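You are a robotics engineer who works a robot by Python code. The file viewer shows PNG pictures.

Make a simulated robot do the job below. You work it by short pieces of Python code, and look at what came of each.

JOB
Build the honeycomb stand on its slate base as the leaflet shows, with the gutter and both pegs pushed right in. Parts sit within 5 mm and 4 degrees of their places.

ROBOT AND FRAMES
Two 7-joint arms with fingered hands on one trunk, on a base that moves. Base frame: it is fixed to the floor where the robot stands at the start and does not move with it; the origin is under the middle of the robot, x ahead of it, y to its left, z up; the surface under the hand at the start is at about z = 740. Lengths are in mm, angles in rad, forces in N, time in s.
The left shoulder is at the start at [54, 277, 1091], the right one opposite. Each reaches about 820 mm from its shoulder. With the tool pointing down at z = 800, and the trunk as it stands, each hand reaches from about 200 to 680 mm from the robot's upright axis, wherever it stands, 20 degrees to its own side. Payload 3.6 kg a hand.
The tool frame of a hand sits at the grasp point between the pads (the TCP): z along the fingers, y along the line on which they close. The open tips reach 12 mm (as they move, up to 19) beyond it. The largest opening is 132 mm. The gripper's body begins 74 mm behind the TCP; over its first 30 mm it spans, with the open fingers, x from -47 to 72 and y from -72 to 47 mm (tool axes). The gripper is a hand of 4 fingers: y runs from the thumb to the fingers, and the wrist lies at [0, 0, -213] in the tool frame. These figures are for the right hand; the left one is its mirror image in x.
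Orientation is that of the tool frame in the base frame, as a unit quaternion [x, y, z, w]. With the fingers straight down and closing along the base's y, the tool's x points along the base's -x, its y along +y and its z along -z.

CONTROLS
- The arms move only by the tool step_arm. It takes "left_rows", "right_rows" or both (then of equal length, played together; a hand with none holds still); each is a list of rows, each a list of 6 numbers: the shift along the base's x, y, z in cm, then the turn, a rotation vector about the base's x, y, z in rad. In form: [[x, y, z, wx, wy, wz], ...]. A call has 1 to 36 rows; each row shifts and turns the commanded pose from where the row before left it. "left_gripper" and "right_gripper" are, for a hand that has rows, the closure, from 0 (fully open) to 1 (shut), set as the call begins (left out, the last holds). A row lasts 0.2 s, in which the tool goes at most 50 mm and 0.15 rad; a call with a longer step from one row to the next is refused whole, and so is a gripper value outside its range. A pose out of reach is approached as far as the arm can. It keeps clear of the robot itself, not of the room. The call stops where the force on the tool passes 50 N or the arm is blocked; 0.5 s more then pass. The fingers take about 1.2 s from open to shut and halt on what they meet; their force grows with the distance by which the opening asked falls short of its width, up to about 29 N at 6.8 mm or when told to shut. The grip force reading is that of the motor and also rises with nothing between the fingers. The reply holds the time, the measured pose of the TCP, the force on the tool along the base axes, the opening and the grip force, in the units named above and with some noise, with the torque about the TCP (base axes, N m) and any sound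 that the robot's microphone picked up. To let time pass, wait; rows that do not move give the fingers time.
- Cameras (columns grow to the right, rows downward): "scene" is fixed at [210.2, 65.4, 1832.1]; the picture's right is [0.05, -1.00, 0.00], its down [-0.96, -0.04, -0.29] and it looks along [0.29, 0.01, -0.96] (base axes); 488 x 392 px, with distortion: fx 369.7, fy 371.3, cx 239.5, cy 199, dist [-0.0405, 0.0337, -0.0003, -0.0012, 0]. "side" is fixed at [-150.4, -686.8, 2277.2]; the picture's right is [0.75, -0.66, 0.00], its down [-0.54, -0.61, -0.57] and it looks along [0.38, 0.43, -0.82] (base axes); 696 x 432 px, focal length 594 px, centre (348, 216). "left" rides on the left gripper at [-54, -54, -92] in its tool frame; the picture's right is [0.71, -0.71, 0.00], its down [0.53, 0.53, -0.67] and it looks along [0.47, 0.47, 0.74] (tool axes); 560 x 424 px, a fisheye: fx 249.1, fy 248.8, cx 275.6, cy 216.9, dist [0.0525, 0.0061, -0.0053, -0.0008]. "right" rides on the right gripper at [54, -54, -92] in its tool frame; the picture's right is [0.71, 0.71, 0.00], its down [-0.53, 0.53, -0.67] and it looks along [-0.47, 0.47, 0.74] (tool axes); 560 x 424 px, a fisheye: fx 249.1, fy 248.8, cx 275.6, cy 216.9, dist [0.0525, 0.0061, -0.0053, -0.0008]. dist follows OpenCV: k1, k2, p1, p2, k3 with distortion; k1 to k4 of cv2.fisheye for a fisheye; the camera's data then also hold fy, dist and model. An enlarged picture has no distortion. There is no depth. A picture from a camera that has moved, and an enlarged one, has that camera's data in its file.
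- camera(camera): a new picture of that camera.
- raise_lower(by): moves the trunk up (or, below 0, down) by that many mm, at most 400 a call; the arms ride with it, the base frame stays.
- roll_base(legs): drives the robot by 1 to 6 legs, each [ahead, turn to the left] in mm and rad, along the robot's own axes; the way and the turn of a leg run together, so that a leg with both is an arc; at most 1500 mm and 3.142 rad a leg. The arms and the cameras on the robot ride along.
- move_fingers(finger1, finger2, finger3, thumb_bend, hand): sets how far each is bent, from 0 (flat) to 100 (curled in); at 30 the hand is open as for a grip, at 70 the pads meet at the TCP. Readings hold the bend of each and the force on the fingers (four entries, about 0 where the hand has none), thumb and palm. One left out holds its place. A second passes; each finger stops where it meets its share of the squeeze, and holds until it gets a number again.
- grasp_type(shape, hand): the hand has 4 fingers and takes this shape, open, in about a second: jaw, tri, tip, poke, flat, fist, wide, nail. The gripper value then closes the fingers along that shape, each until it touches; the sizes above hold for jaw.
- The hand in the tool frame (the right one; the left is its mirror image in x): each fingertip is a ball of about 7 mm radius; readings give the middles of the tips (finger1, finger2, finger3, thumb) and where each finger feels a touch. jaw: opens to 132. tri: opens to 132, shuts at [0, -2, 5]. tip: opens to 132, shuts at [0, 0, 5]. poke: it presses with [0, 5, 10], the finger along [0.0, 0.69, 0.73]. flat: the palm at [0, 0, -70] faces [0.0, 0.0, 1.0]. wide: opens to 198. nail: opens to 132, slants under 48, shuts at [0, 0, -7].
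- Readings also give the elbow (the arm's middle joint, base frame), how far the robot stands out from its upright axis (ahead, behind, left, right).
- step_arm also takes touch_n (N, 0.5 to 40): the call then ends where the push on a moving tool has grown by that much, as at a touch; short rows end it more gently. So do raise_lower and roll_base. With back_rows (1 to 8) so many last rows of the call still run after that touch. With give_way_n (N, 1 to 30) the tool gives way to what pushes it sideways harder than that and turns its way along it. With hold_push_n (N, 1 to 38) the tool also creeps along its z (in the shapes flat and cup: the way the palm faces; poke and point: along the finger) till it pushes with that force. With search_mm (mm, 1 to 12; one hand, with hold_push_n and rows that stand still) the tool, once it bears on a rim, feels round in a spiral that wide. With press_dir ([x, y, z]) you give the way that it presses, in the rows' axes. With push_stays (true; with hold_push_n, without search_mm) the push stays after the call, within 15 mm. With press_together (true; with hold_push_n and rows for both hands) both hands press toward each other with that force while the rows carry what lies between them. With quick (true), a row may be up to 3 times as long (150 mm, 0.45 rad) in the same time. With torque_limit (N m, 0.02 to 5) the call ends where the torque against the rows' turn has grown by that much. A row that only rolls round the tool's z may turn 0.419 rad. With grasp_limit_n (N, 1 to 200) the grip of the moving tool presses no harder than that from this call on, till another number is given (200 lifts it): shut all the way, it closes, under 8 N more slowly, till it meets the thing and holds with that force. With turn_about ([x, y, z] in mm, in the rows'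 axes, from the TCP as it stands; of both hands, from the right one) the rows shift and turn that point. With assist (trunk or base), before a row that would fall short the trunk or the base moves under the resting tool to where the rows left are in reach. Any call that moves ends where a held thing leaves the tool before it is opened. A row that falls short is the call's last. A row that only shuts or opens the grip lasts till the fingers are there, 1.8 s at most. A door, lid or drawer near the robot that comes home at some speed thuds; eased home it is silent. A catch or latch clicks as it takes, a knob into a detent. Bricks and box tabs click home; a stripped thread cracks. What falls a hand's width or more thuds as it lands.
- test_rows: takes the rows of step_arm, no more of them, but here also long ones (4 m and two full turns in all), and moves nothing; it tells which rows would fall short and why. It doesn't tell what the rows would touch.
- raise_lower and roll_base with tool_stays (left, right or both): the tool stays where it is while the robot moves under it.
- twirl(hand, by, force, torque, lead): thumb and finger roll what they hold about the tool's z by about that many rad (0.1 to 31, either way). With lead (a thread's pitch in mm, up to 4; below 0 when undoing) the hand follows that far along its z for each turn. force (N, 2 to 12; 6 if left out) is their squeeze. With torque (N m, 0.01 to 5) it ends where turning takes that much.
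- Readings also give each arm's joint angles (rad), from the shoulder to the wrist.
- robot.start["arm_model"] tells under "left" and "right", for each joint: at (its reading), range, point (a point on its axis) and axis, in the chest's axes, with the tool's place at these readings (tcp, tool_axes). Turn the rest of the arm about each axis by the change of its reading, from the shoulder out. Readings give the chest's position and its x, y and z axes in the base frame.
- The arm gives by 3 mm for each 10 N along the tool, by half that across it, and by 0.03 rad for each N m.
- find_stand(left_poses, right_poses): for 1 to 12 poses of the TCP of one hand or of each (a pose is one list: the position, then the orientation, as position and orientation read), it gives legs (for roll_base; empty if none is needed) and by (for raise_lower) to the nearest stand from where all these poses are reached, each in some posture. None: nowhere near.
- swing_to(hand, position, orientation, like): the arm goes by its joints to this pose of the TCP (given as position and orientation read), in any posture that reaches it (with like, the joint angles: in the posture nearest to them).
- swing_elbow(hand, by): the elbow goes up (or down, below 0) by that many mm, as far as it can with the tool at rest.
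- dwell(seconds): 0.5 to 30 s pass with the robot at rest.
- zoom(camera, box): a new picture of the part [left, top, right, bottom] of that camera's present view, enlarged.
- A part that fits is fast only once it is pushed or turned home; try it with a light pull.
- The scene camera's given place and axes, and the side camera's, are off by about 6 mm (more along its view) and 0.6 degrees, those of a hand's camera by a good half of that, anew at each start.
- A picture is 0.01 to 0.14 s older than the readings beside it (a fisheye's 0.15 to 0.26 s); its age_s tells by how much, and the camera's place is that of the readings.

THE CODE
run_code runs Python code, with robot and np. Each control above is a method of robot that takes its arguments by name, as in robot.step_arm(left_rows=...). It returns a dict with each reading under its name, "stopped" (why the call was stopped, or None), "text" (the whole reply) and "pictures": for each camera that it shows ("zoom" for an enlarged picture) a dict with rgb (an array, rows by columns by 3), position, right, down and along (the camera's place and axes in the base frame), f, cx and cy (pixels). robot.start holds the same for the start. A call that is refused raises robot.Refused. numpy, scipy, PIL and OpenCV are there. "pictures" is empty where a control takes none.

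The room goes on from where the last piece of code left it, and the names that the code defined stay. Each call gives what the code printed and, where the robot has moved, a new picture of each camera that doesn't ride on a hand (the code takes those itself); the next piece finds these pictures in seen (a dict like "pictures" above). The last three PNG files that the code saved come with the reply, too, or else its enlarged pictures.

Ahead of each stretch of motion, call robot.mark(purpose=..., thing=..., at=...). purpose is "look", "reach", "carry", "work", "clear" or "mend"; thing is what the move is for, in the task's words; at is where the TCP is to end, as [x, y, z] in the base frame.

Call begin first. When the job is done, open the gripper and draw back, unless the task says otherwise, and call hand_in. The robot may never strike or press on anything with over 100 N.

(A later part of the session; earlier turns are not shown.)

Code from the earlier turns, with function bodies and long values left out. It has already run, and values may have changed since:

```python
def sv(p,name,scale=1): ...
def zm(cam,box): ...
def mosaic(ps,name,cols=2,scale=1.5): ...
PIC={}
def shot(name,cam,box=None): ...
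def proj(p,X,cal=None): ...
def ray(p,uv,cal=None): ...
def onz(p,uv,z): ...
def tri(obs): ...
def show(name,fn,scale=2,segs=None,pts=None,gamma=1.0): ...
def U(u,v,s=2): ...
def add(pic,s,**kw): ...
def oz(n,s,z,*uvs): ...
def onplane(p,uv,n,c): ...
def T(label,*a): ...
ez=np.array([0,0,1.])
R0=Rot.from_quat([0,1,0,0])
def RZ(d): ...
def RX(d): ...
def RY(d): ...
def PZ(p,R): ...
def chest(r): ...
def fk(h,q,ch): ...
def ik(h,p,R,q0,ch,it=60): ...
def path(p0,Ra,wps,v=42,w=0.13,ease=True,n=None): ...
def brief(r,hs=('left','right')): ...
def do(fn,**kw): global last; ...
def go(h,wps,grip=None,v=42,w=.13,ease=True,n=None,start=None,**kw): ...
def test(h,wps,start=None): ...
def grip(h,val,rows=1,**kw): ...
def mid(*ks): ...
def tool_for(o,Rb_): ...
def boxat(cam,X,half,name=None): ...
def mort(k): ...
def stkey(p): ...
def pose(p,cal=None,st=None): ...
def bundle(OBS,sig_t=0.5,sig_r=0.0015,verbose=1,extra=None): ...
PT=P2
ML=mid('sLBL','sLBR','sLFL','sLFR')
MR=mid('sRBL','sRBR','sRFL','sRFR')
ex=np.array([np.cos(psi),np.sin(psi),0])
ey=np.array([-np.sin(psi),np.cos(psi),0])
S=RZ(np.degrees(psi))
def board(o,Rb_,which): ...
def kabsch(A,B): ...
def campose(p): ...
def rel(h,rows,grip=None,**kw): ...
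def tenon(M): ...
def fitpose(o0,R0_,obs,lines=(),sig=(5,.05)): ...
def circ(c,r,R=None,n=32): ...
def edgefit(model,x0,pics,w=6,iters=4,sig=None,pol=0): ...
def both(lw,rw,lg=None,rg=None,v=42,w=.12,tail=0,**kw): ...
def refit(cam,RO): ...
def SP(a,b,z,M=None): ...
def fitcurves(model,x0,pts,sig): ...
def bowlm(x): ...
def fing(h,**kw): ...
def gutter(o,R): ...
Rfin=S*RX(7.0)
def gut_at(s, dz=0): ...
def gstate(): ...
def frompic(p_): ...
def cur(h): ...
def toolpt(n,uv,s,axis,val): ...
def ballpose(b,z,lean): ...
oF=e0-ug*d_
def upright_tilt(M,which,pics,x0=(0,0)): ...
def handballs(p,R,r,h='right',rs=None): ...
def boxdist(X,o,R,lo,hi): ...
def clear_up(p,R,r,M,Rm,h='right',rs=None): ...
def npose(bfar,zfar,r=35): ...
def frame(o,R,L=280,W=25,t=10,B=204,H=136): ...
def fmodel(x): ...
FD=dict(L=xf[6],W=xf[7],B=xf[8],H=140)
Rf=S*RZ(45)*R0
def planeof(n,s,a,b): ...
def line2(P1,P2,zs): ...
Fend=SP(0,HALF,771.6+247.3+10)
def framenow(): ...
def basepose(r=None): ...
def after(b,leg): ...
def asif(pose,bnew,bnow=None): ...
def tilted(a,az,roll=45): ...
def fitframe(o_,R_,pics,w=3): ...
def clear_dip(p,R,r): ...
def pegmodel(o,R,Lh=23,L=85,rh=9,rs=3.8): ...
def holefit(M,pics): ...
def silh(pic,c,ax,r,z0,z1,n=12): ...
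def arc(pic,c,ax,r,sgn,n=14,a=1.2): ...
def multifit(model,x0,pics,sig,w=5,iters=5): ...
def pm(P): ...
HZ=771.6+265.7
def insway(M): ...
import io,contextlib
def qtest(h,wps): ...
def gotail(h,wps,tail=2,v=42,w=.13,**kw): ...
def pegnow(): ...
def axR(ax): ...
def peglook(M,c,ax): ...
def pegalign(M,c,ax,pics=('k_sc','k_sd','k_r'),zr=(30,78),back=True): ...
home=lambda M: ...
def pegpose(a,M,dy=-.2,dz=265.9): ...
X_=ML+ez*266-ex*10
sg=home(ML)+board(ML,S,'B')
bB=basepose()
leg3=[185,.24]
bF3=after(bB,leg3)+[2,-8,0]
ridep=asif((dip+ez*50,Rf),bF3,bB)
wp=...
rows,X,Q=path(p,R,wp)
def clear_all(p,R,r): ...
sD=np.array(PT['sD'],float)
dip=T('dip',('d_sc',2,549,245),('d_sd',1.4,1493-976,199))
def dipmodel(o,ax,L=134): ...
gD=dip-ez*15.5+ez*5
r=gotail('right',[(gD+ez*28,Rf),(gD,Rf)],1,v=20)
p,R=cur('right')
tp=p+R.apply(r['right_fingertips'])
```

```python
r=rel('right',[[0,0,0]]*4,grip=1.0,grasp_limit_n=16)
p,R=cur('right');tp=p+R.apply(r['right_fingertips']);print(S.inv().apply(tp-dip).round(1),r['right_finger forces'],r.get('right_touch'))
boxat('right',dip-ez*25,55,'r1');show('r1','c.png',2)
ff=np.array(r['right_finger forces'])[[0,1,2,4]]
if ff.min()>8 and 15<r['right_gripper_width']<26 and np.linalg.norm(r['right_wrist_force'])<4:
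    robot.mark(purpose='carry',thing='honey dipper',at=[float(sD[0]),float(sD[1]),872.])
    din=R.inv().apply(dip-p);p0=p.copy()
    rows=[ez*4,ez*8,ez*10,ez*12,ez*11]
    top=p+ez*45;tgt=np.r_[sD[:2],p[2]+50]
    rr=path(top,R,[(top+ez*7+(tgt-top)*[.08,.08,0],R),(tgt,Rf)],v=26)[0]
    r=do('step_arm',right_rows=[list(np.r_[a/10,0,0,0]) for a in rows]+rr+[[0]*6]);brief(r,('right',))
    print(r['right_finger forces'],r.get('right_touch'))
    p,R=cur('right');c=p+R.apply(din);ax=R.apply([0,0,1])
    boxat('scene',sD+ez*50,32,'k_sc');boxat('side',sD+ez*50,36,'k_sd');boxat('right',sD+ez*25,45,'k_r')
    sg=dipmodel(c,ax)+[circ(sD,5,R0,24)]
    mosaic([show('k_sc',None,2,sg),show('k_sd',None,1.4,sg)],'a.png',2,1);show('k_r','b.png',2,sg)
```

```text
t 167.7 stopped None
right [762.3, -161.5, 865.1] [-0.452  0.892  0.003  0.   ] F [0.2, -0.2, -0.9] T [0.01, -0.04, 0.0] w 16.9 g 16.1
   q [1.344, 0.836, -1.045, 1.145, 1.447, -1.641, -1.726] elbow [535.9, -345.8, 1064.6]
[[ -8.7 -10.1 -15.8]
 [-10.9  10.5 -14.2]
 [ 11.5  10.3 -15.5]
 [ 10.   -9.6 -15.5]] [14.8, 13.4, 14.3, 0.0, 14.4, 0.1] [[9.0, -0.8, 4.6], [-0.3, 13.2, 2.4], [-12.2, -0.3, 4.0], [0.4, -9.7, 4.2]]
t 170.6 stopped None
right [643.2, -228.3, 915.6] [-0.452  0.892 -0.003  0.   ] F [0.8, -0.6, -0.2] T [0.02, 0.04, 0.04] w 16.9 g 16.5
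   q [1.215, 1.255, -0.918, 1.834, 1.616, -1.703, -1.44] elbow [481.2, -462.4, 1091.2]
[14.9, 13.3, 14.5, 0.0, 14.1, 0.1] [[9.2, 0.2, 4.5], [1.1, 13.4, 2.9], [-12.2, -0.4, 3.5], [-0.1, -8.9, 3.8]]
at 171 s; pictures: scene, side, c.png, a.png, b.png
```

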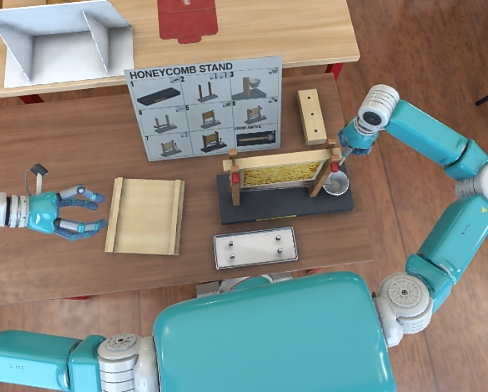

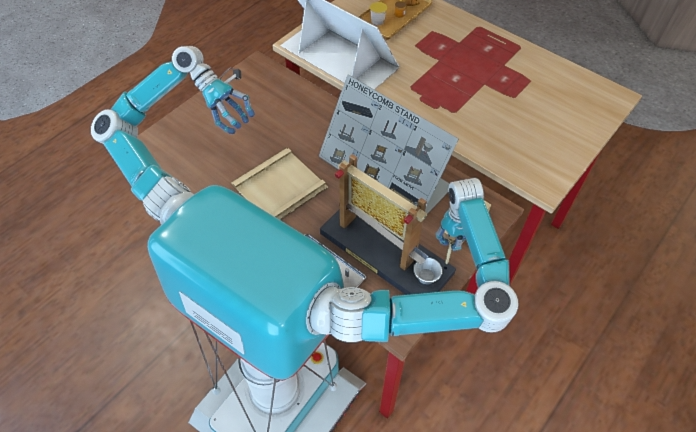

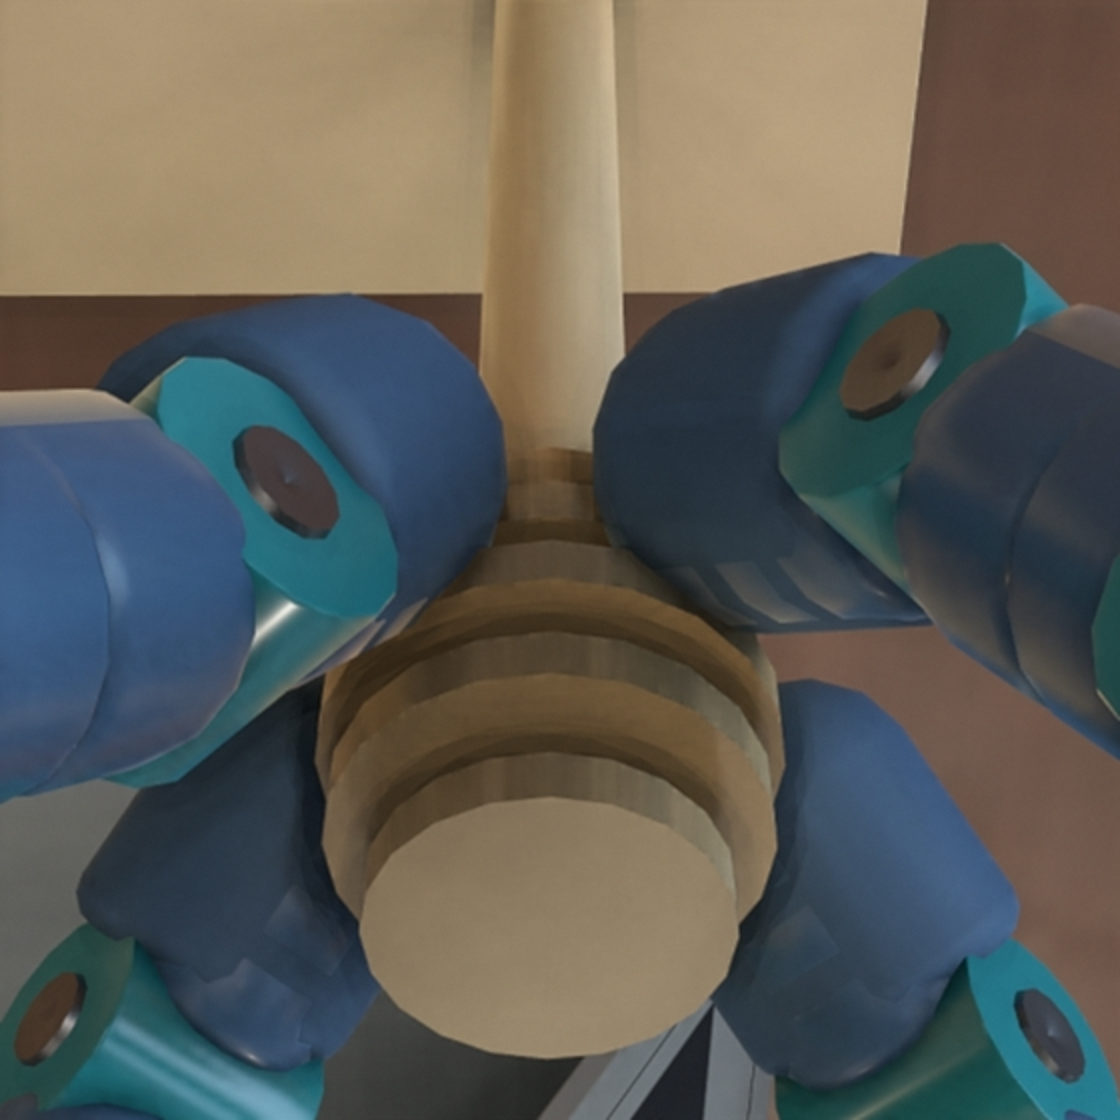

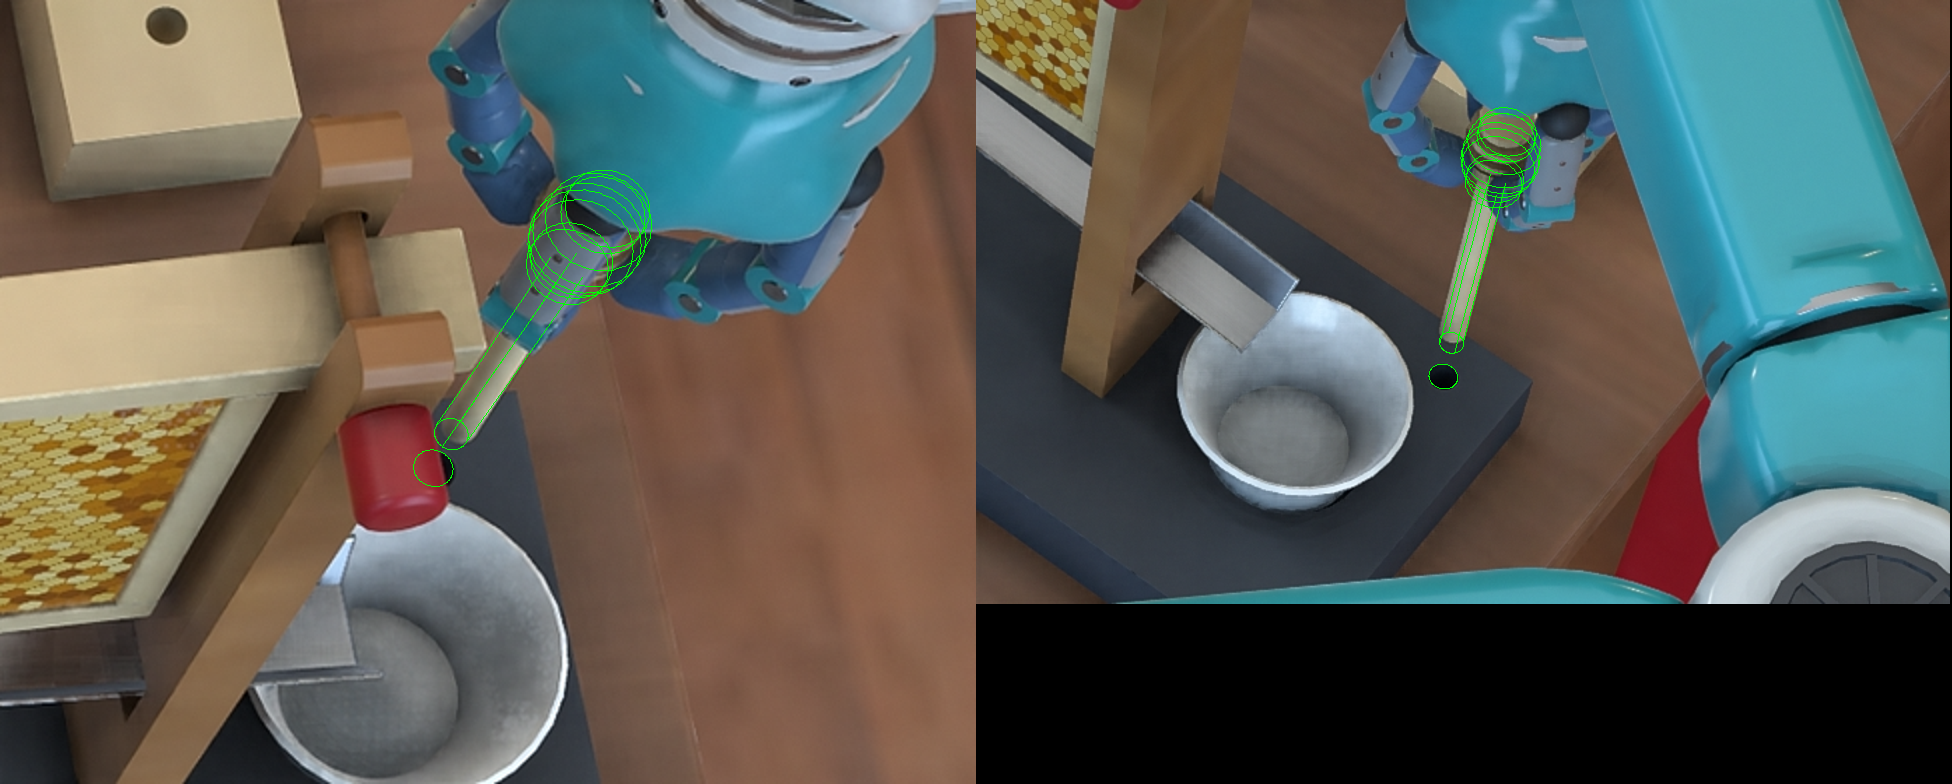

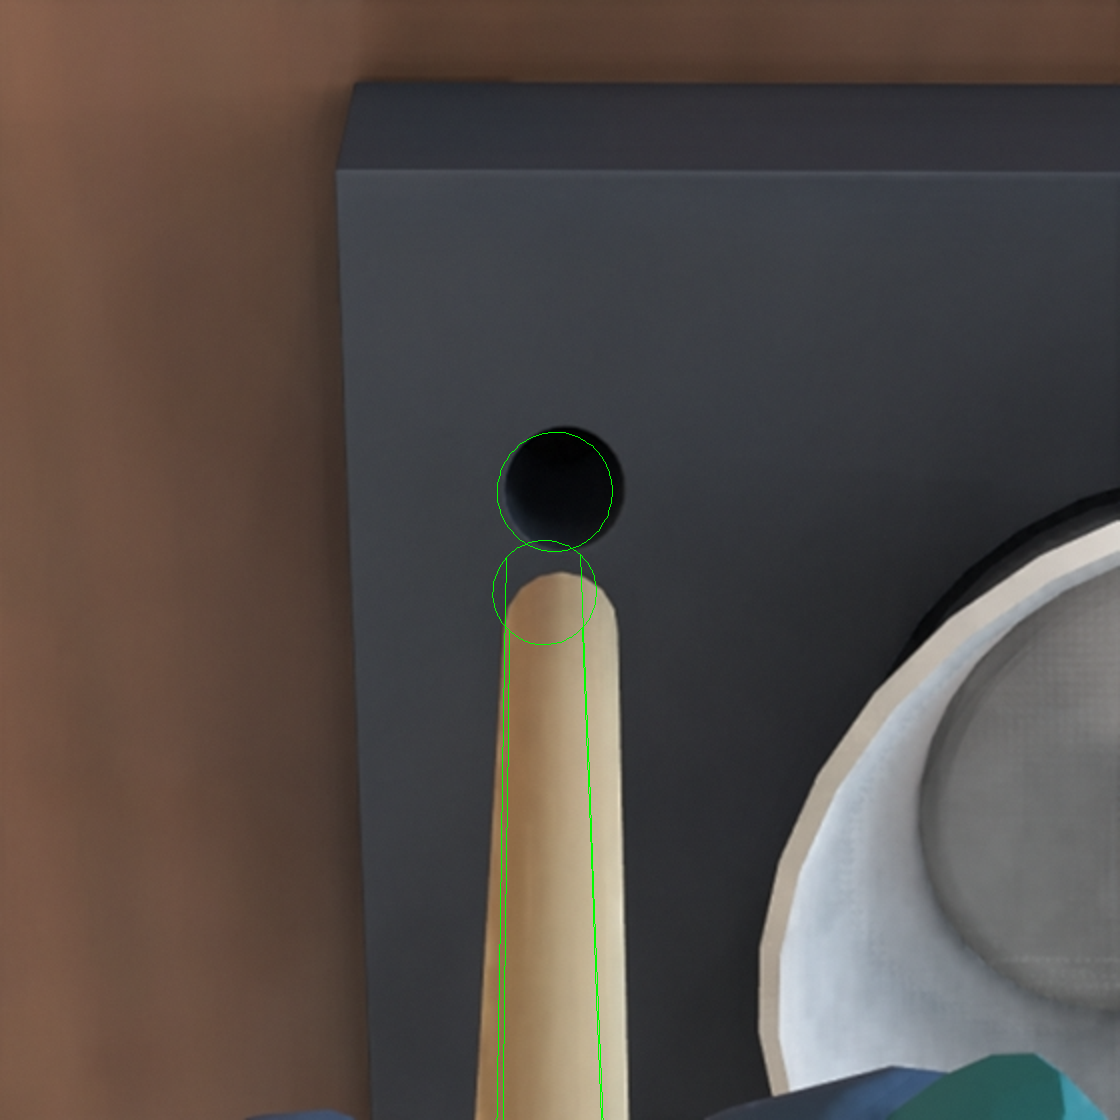

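```python
def dipalign(c,ax):
    A=[];b0=[];b1=[];segs={}
    for n,hn,zr in(('k_sc','nR_sc',(88,124)),('k_sd','k_sd',(50,124)),('k_r','k_r',(60,122))):
        t=ray(PIC[n],(10,10))[0];u=np.cross(ax,c-t);u/=np.linalg.norm(u);z0,z1=zr
        def m(x,n_):
            a=c+ax*z0+u*x[0];b=c+ax*z1+u*x[1];return [np.linspace(a+s*u*x[2],b+s*u*x[2],24) for s in(1,-1)]
        mh=lambda x,n_:[circ(sD+ex*x[0]+ey*x[1],x[2],R0,33)]
        with contextlib.redirect_stdout(io.StringIO()):
            w=14 if n=='k_r' else 6
            x=multifit(m,[0,0,4.4],[n],np.array([5,5,.5]),w=w);h=multifit(mh,[0,0,5.1],[hn],np.array([4,4,.3]),w=8)
        a=c+ax*z0+u*x[0];b=c+ax*z1+u*x[1];nn=np.cross(b-a,a-t);nn/=np.linalg.norm(nn);H=sD+ex*h[0]+ey*h[1]
        A.append([nn@ex,nn@ey]);b0.append(nn@(a-H-ez*25));b1.append(nn@(a-H-ez*100));print(n,np.round(A[-1],2),round(b0[-1],2),round(b1[-1],2),x.round(2),h.round(2))
        segs[n]=m(x,n)+mh(h,n)
    A=np.array(A);f=np.linalg.lstsq(A,b0,rcond=None)[0];g=np.linalg.lstsq(A,b1,rcond=None)[0]
    print('tip',f.round(2),'res',(A@f-b0).round(2),'at 100',g.round(2),'res',(A@g-b1).round(2));return f,g,segs
f_,g_,sg=dipalign(c,ax)
mosaic([show('k_sc',None,2,sg['k_sc']),show('k_sd',None,1.4,sg['k_sd'])],'a.png',2,1);show('k_r','b.png',2,sg['k_r'])
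```

```text
k_sc [-0.64 -0.76] -1.08 -2.79 [-0.53  0.27  4.52] [-0.48 -0.02  5.18]
k_sd [ 0.38 -0.93] -1.06 -1.71 [-1.01 -0.72  4.5 ] [-0.17 -0.05  5.1 ]
k_r [ 1. -0.] 0.47 1.4 [-0.13 -1.12  4.47] [-0.85 -0.33  5.14]
tip [0.39 1.22] res [-0.1   0.08 -0.09] at 100 [1.42 2.44] res [ 0.01 -0.01  0.01]
at 171 s; pictures: a.png, b.png
```

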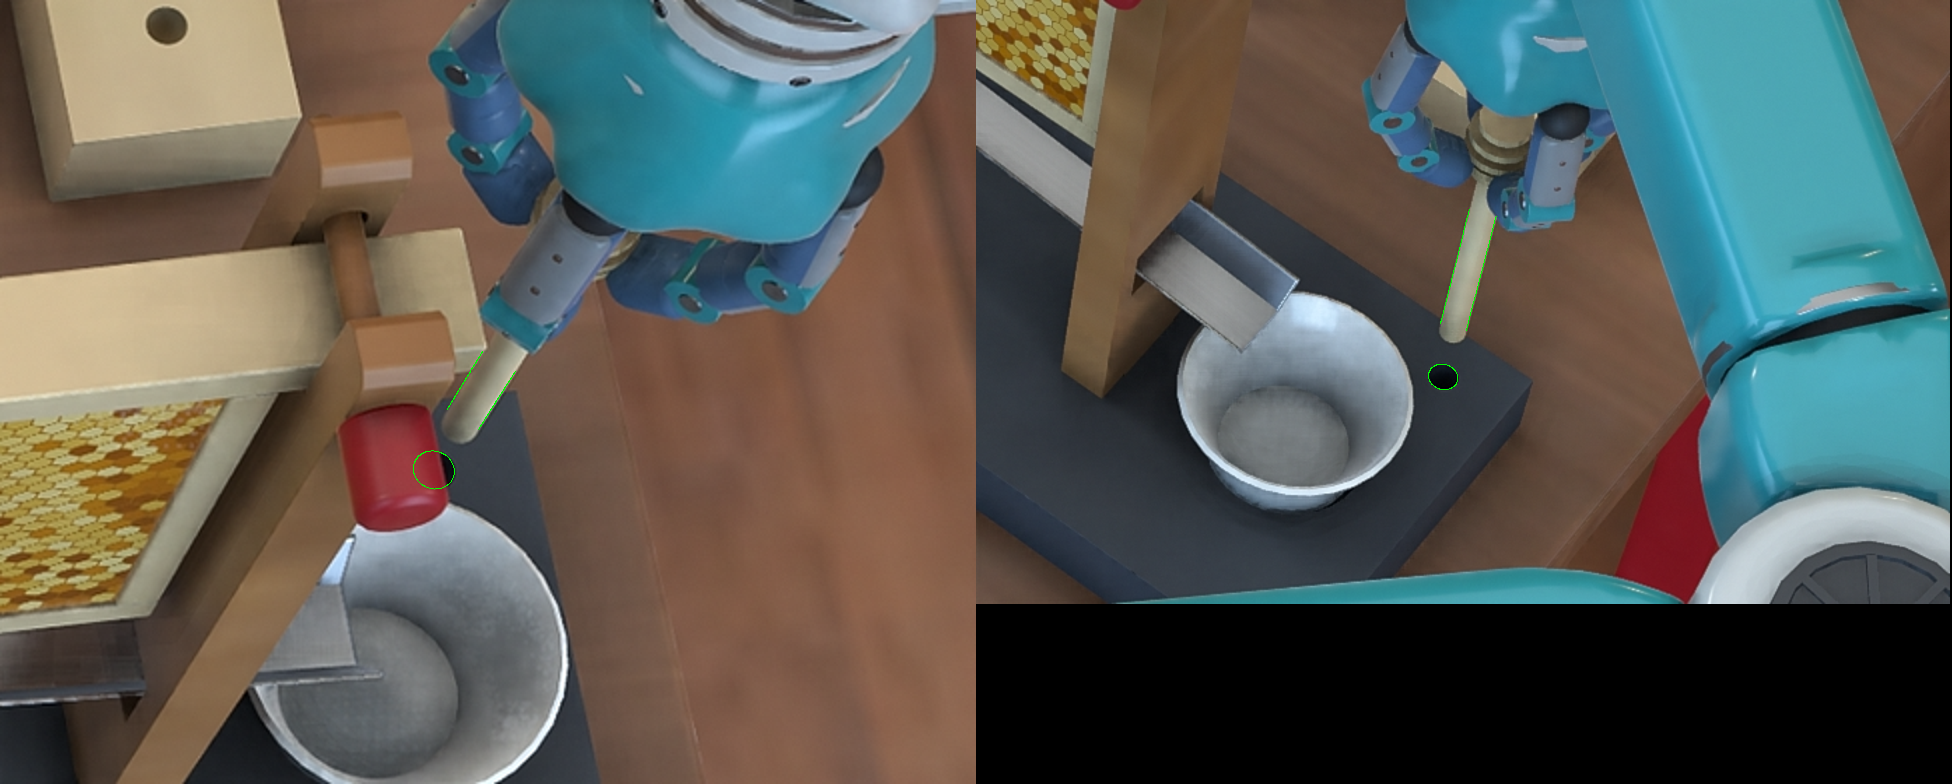

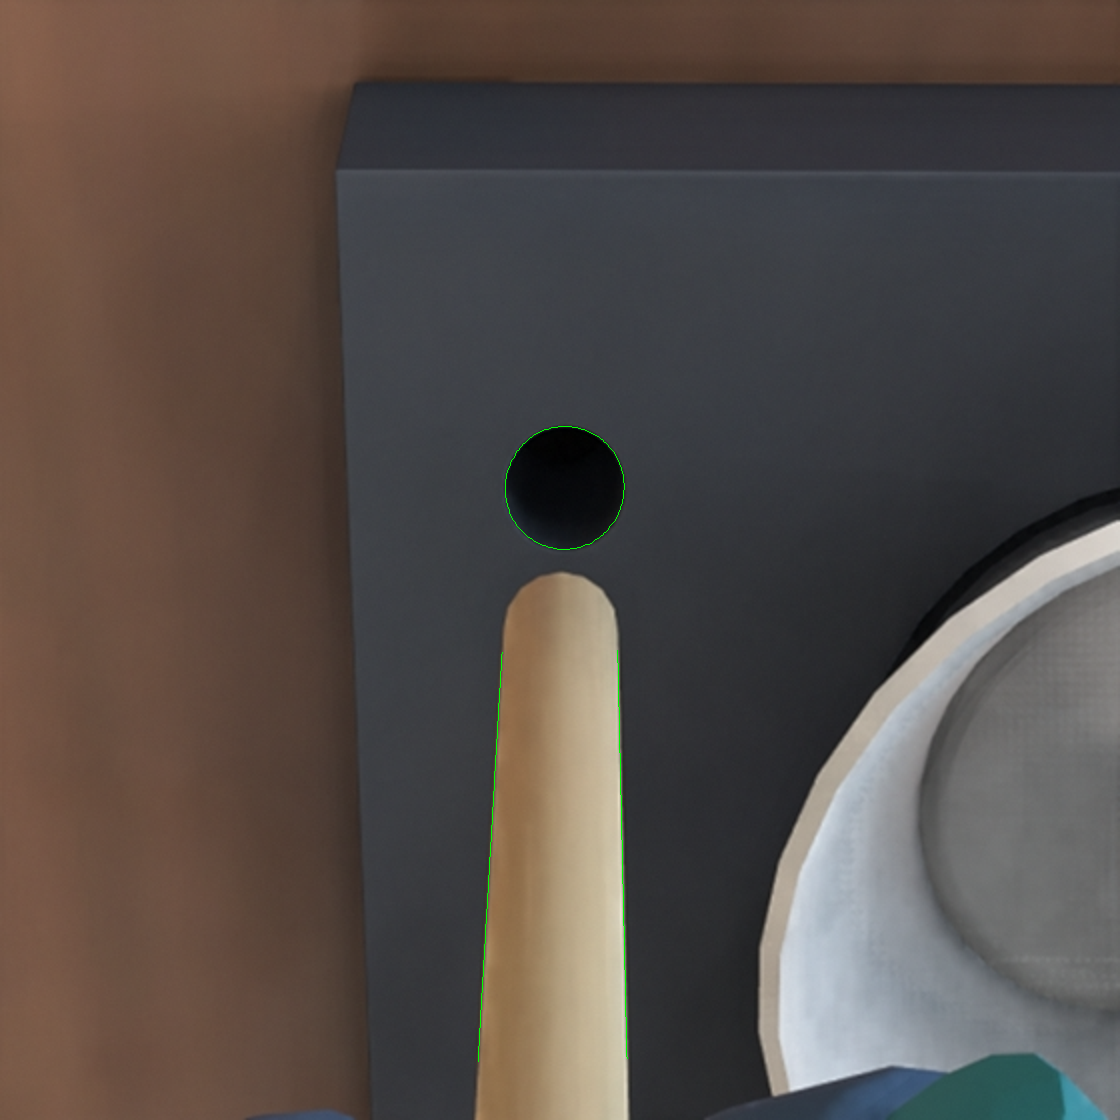

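```python
rows=[-ex*.6-ey*1.4-ez*4]+[-ez*5]*3+[-ez*4,-ez*4]+[-ez*5]*4+[-ez*3]*3+[-ez*2]
r=rel('right',rows,touch_n=3)
print(r['right_finger forces'])
p,R=cur('right');c=p+R.apply(din);ax=R.apply([0,0,1]);print(c-sD)
boxat('scene',sD+ez*50,32,'k_sc');boxat('side',sD+ez*50,36,'k_sd');boxat('right',sD+ez*25,45,'k_r')
sg=dipmodel(c,ax,130)+[circ(sD,5,R0,24)]
mosaic([show('k_sc',None,2,sg),show('k_sd',None,1.4,sg)],'a.png',2,1);show('k_r','b.png',2)
```

```text
t 173.8 stopped stopped in row 14 (right hand): the force on the tool changed by as much as was asked; the commanded pose now lies on the row's line, as far along as the tool got
right [641.1, -228.1, 865.1] [-0.453  0.892 -0.003  0.   ] F [-0.7, 0.2, 2.7] T [-0.01, 0.05, 0.01] w 16.8 g 15.9
   q [1.121, 1.232, -0.953, 1.847, 1.531, -1.613, -1.443] elbow [476.0, -468.3, 1068.7]
[14.7, 13.5, 14.3, 0.0, 14.1, 0.1]
[ -0.43    0.571 104.12 ]
at 174 s; pictures: scene, side, a.png, b.png
```

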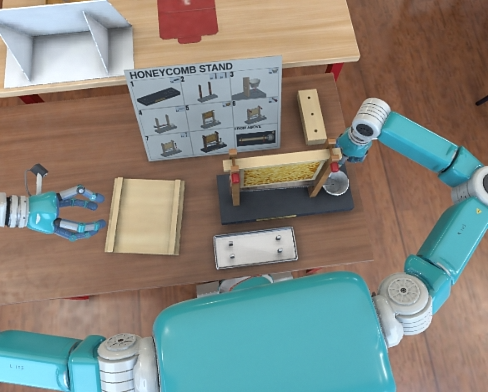

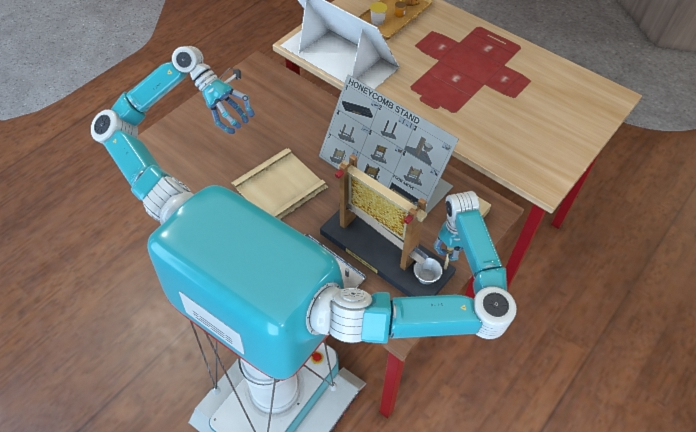

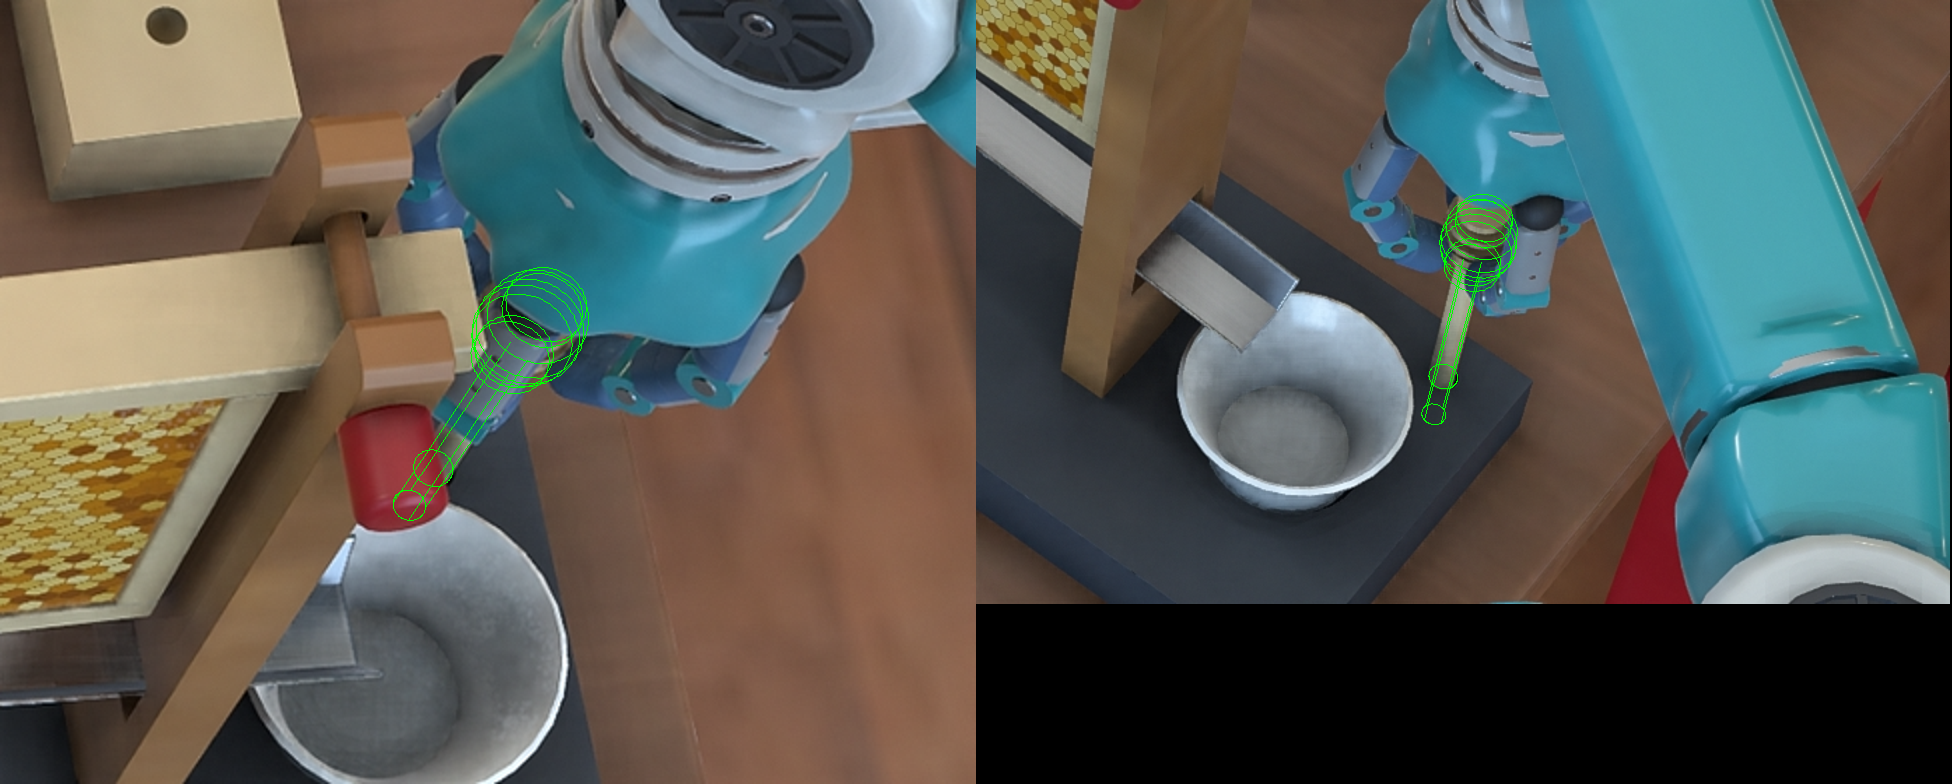

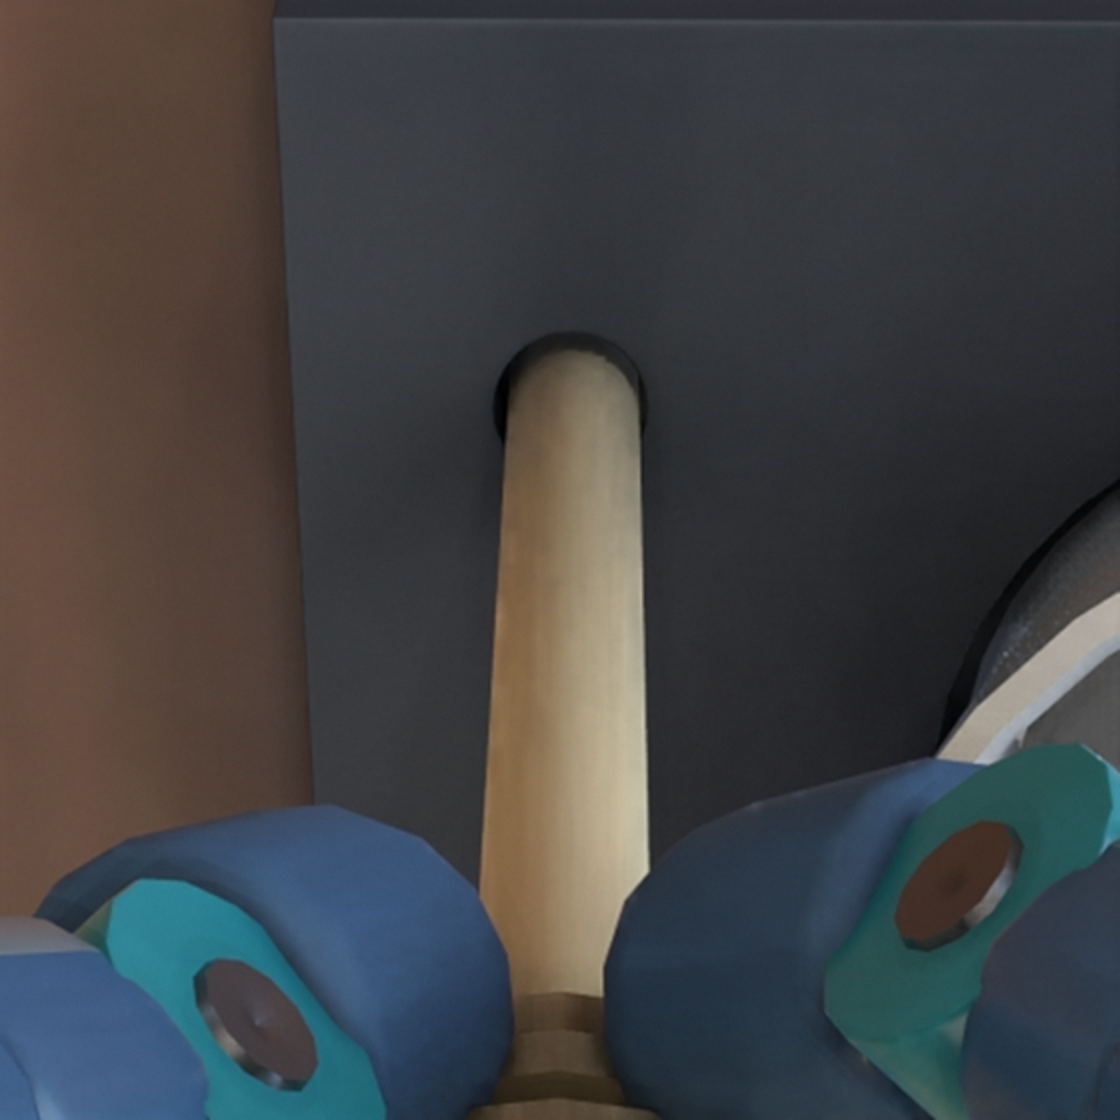

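```python
end=SP(-10,-235,975)
robot.mark(purpose='clear',thing='honey dipper',at=[float(v) for v in end])
r=rel('right',[ez*.4,[0,0,0],[0,0,0]],grip=.58);print(r['right_finger forces'])
p,R=cur('right')
wp=[(p+ez*20,R),(p+ez*48-ey*4,R),(p+ez*85-ey*60-ex*12,R),(end,R)]
rows,X,Q=path(p,R,wp,v=30);print([clear_all(X[i],Q[i],35) for i in range(len(X))])
if max(r['right_finger forces'])<1: r=gotail('right',wp,1,v=30)
boxat('scene',sD+ez*50,32,'k_sc');boxat('side',sD+ez*50,36,'k_sd');boxat('right',sD+ez*50,60,'k_r')
c=sD+ez*105.5;sg=dipmodel(c,-ez,130)
mosaic([show('k_sc',None,2,sg),show('k_sd',None,1.4,sg)],'a.png',2,1);show('k_r','b.png',2,sg)
shot('r1','right');show('r1','c.png',2)
```

```text
t 175.6 stopped None
right [641.7, -229.1, 865.0] [-0.453  0.892 -0.003  0.   ] F [0.3, -0.3, 0.2] T [0.0, 0.01, -0.01] w 55.4 g 0.0
   q [1.119, 1.236, -0.953, 1.848, 1.532, -1.613, -1.445] elbow [475.7, -465.5, 1068.0]
[0.0, 0.1, 0.0, 0.0, 0.1, 0.0]
[22, 22, 23, 33, 59, 87, 111, 135, 156, 162]
t 177.9 stopped None
right [598.3, -377.2, 974.5] [-0.453  0.892 -0.003  0.001] F [-0.1, -0.6, 0.2] T [-0.02, 0.03, 0.01] w 55.4 g 0.0
   q [1.03, 1.754, -0.759, 1.911, 1.843, -1.655, -1.791] elbow [362.9, -544.0, 1157.9]
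at 178 s; pictures: scene, side, a.png, b.png, c.png
```

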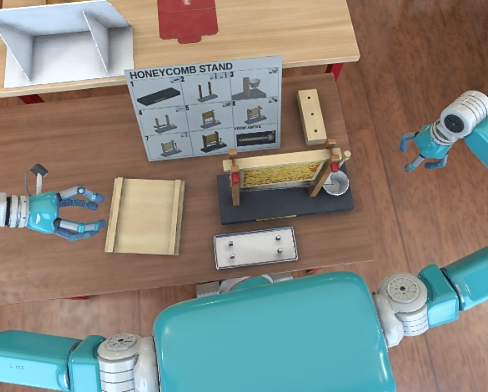

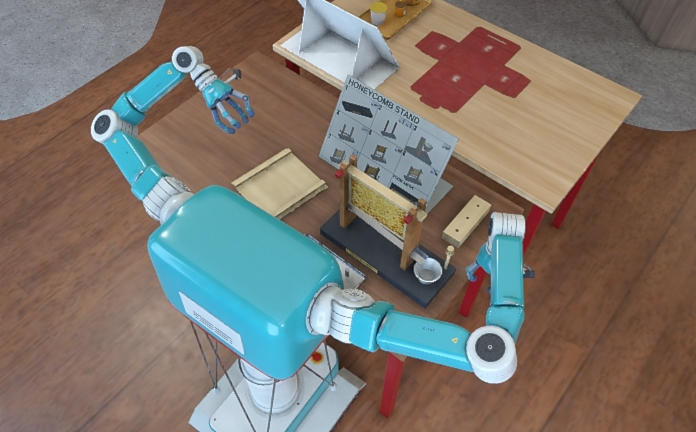

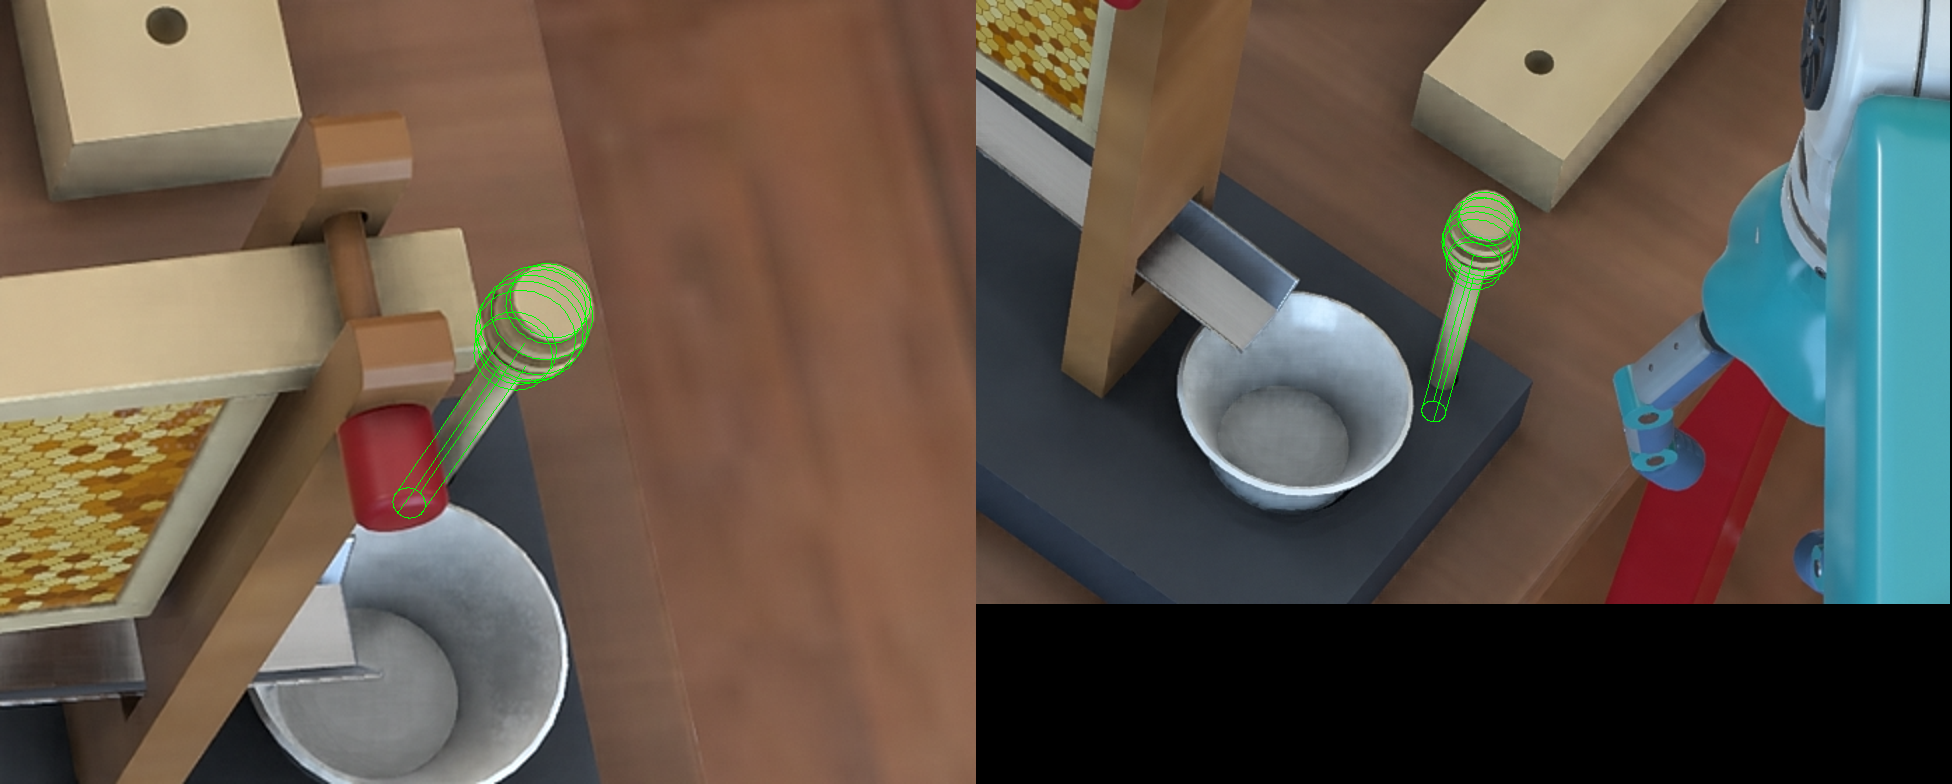

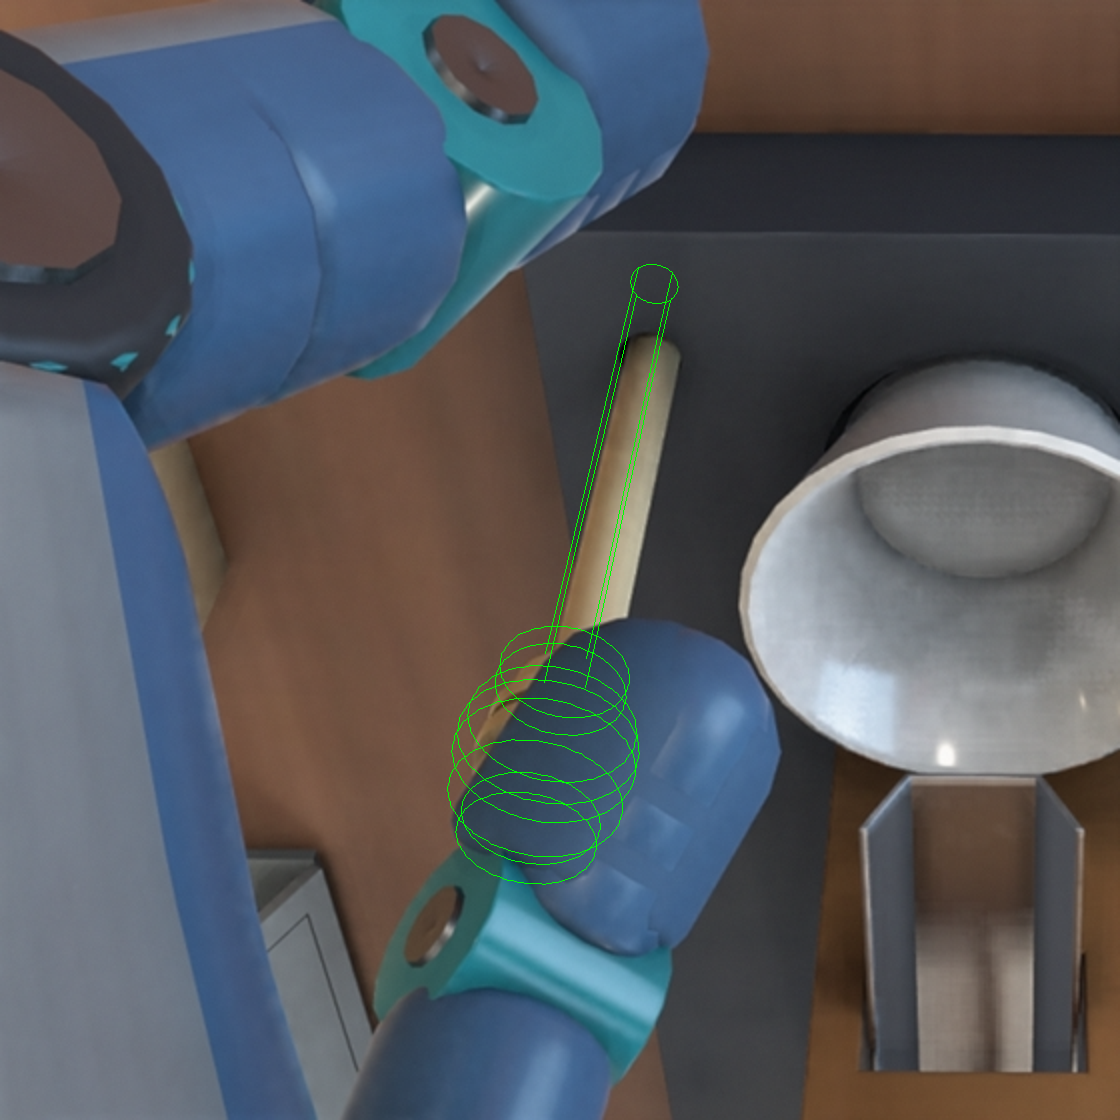

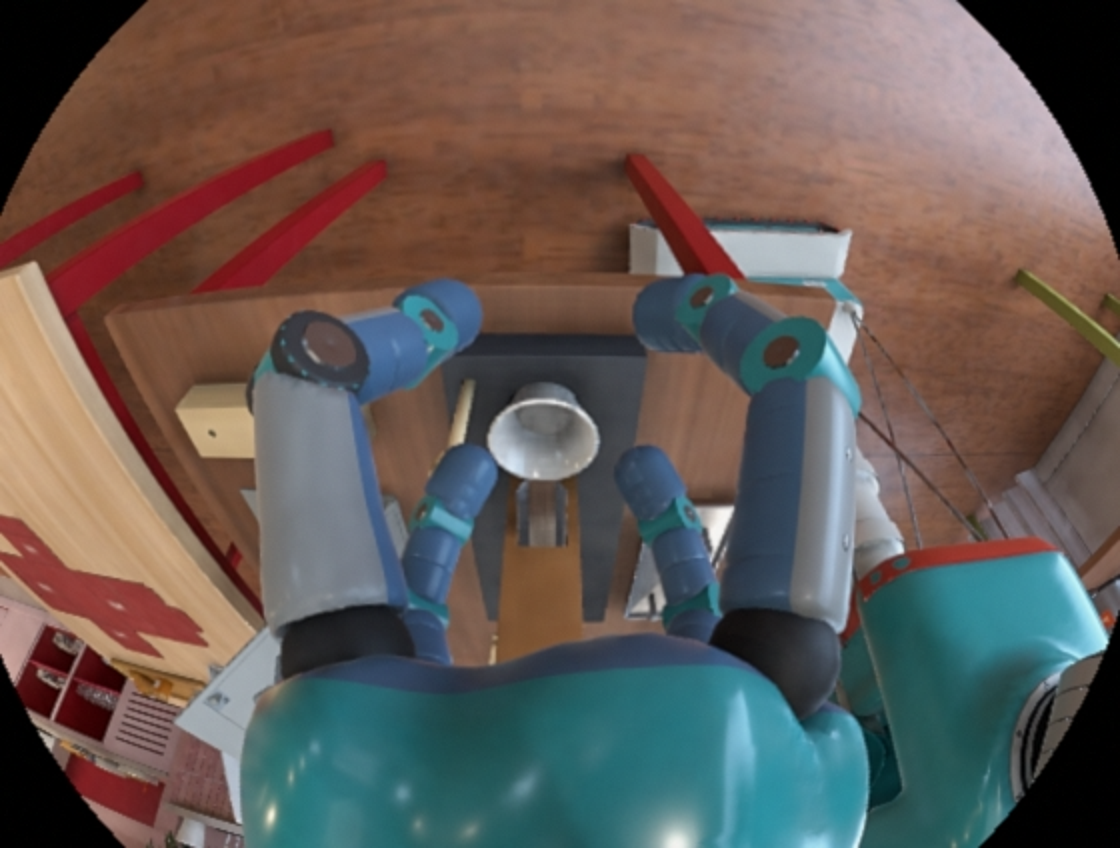

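```python
C_=SP(0,80,900)
boxat('scene',C_,62,'e_sc');boxat('side',C_,72,'e_sd')
segs=board(ML,S,'B')+board(MR,S,'A')+gutter(oF,Rfin)+frame(Fend,S,**FD)+home(ML)+home(MR)+dipmodel(sD+ez*105.5,-ez,130)
show('e_sc','a.png',3,segs);show('e_sd','b.png',2.6)
for nm,M,wh in(('L',ML,'B'),('R',MR,'A')):
    boxat('scene',M+ez*200,36,'u_sc');boxat('side',M+ez*200,44,'u_sd');print(nm,end=' ');upright_tilt(M,wh,['u_sc','u_sd'],(0,0))
fitframe(Fend,S,['e_sc','e_sd'])
boxat('scene',ML+ez*105,16,'g_sc');boxat('left',ML+ez*105+ey*10,36,'g_l');boxat('side',SP(0,-45,835),22,'g_sd');boxat('scene',SP(0,-45,835),20,'g_sc2')
gs=gutter(oF,Rfin)
mosaic([show('g_sc',None,1.5,gamma=.7),show('g_l',None,1.1,gamma=.7),show('g_sc2',None,1.5,gs),show('g_sd',None,1.4,gs)],'c.png',2,1)
```

```text
L edgefit [-0.03  0.11 -0.04] n 112 med 0.44
R edgefit [0.03 0.15 0.11] n 91 med 0.24
edgefit [ -0.25   0.84   1.54   0.17  -0.11   0.04  26.42 202.54] n 201 med 0.25
frame in S [-0.3  0.8  1.5] [ 0.17 -0.11  0.04]
at 178 s; pictures: a.png, b.png, c.png
```

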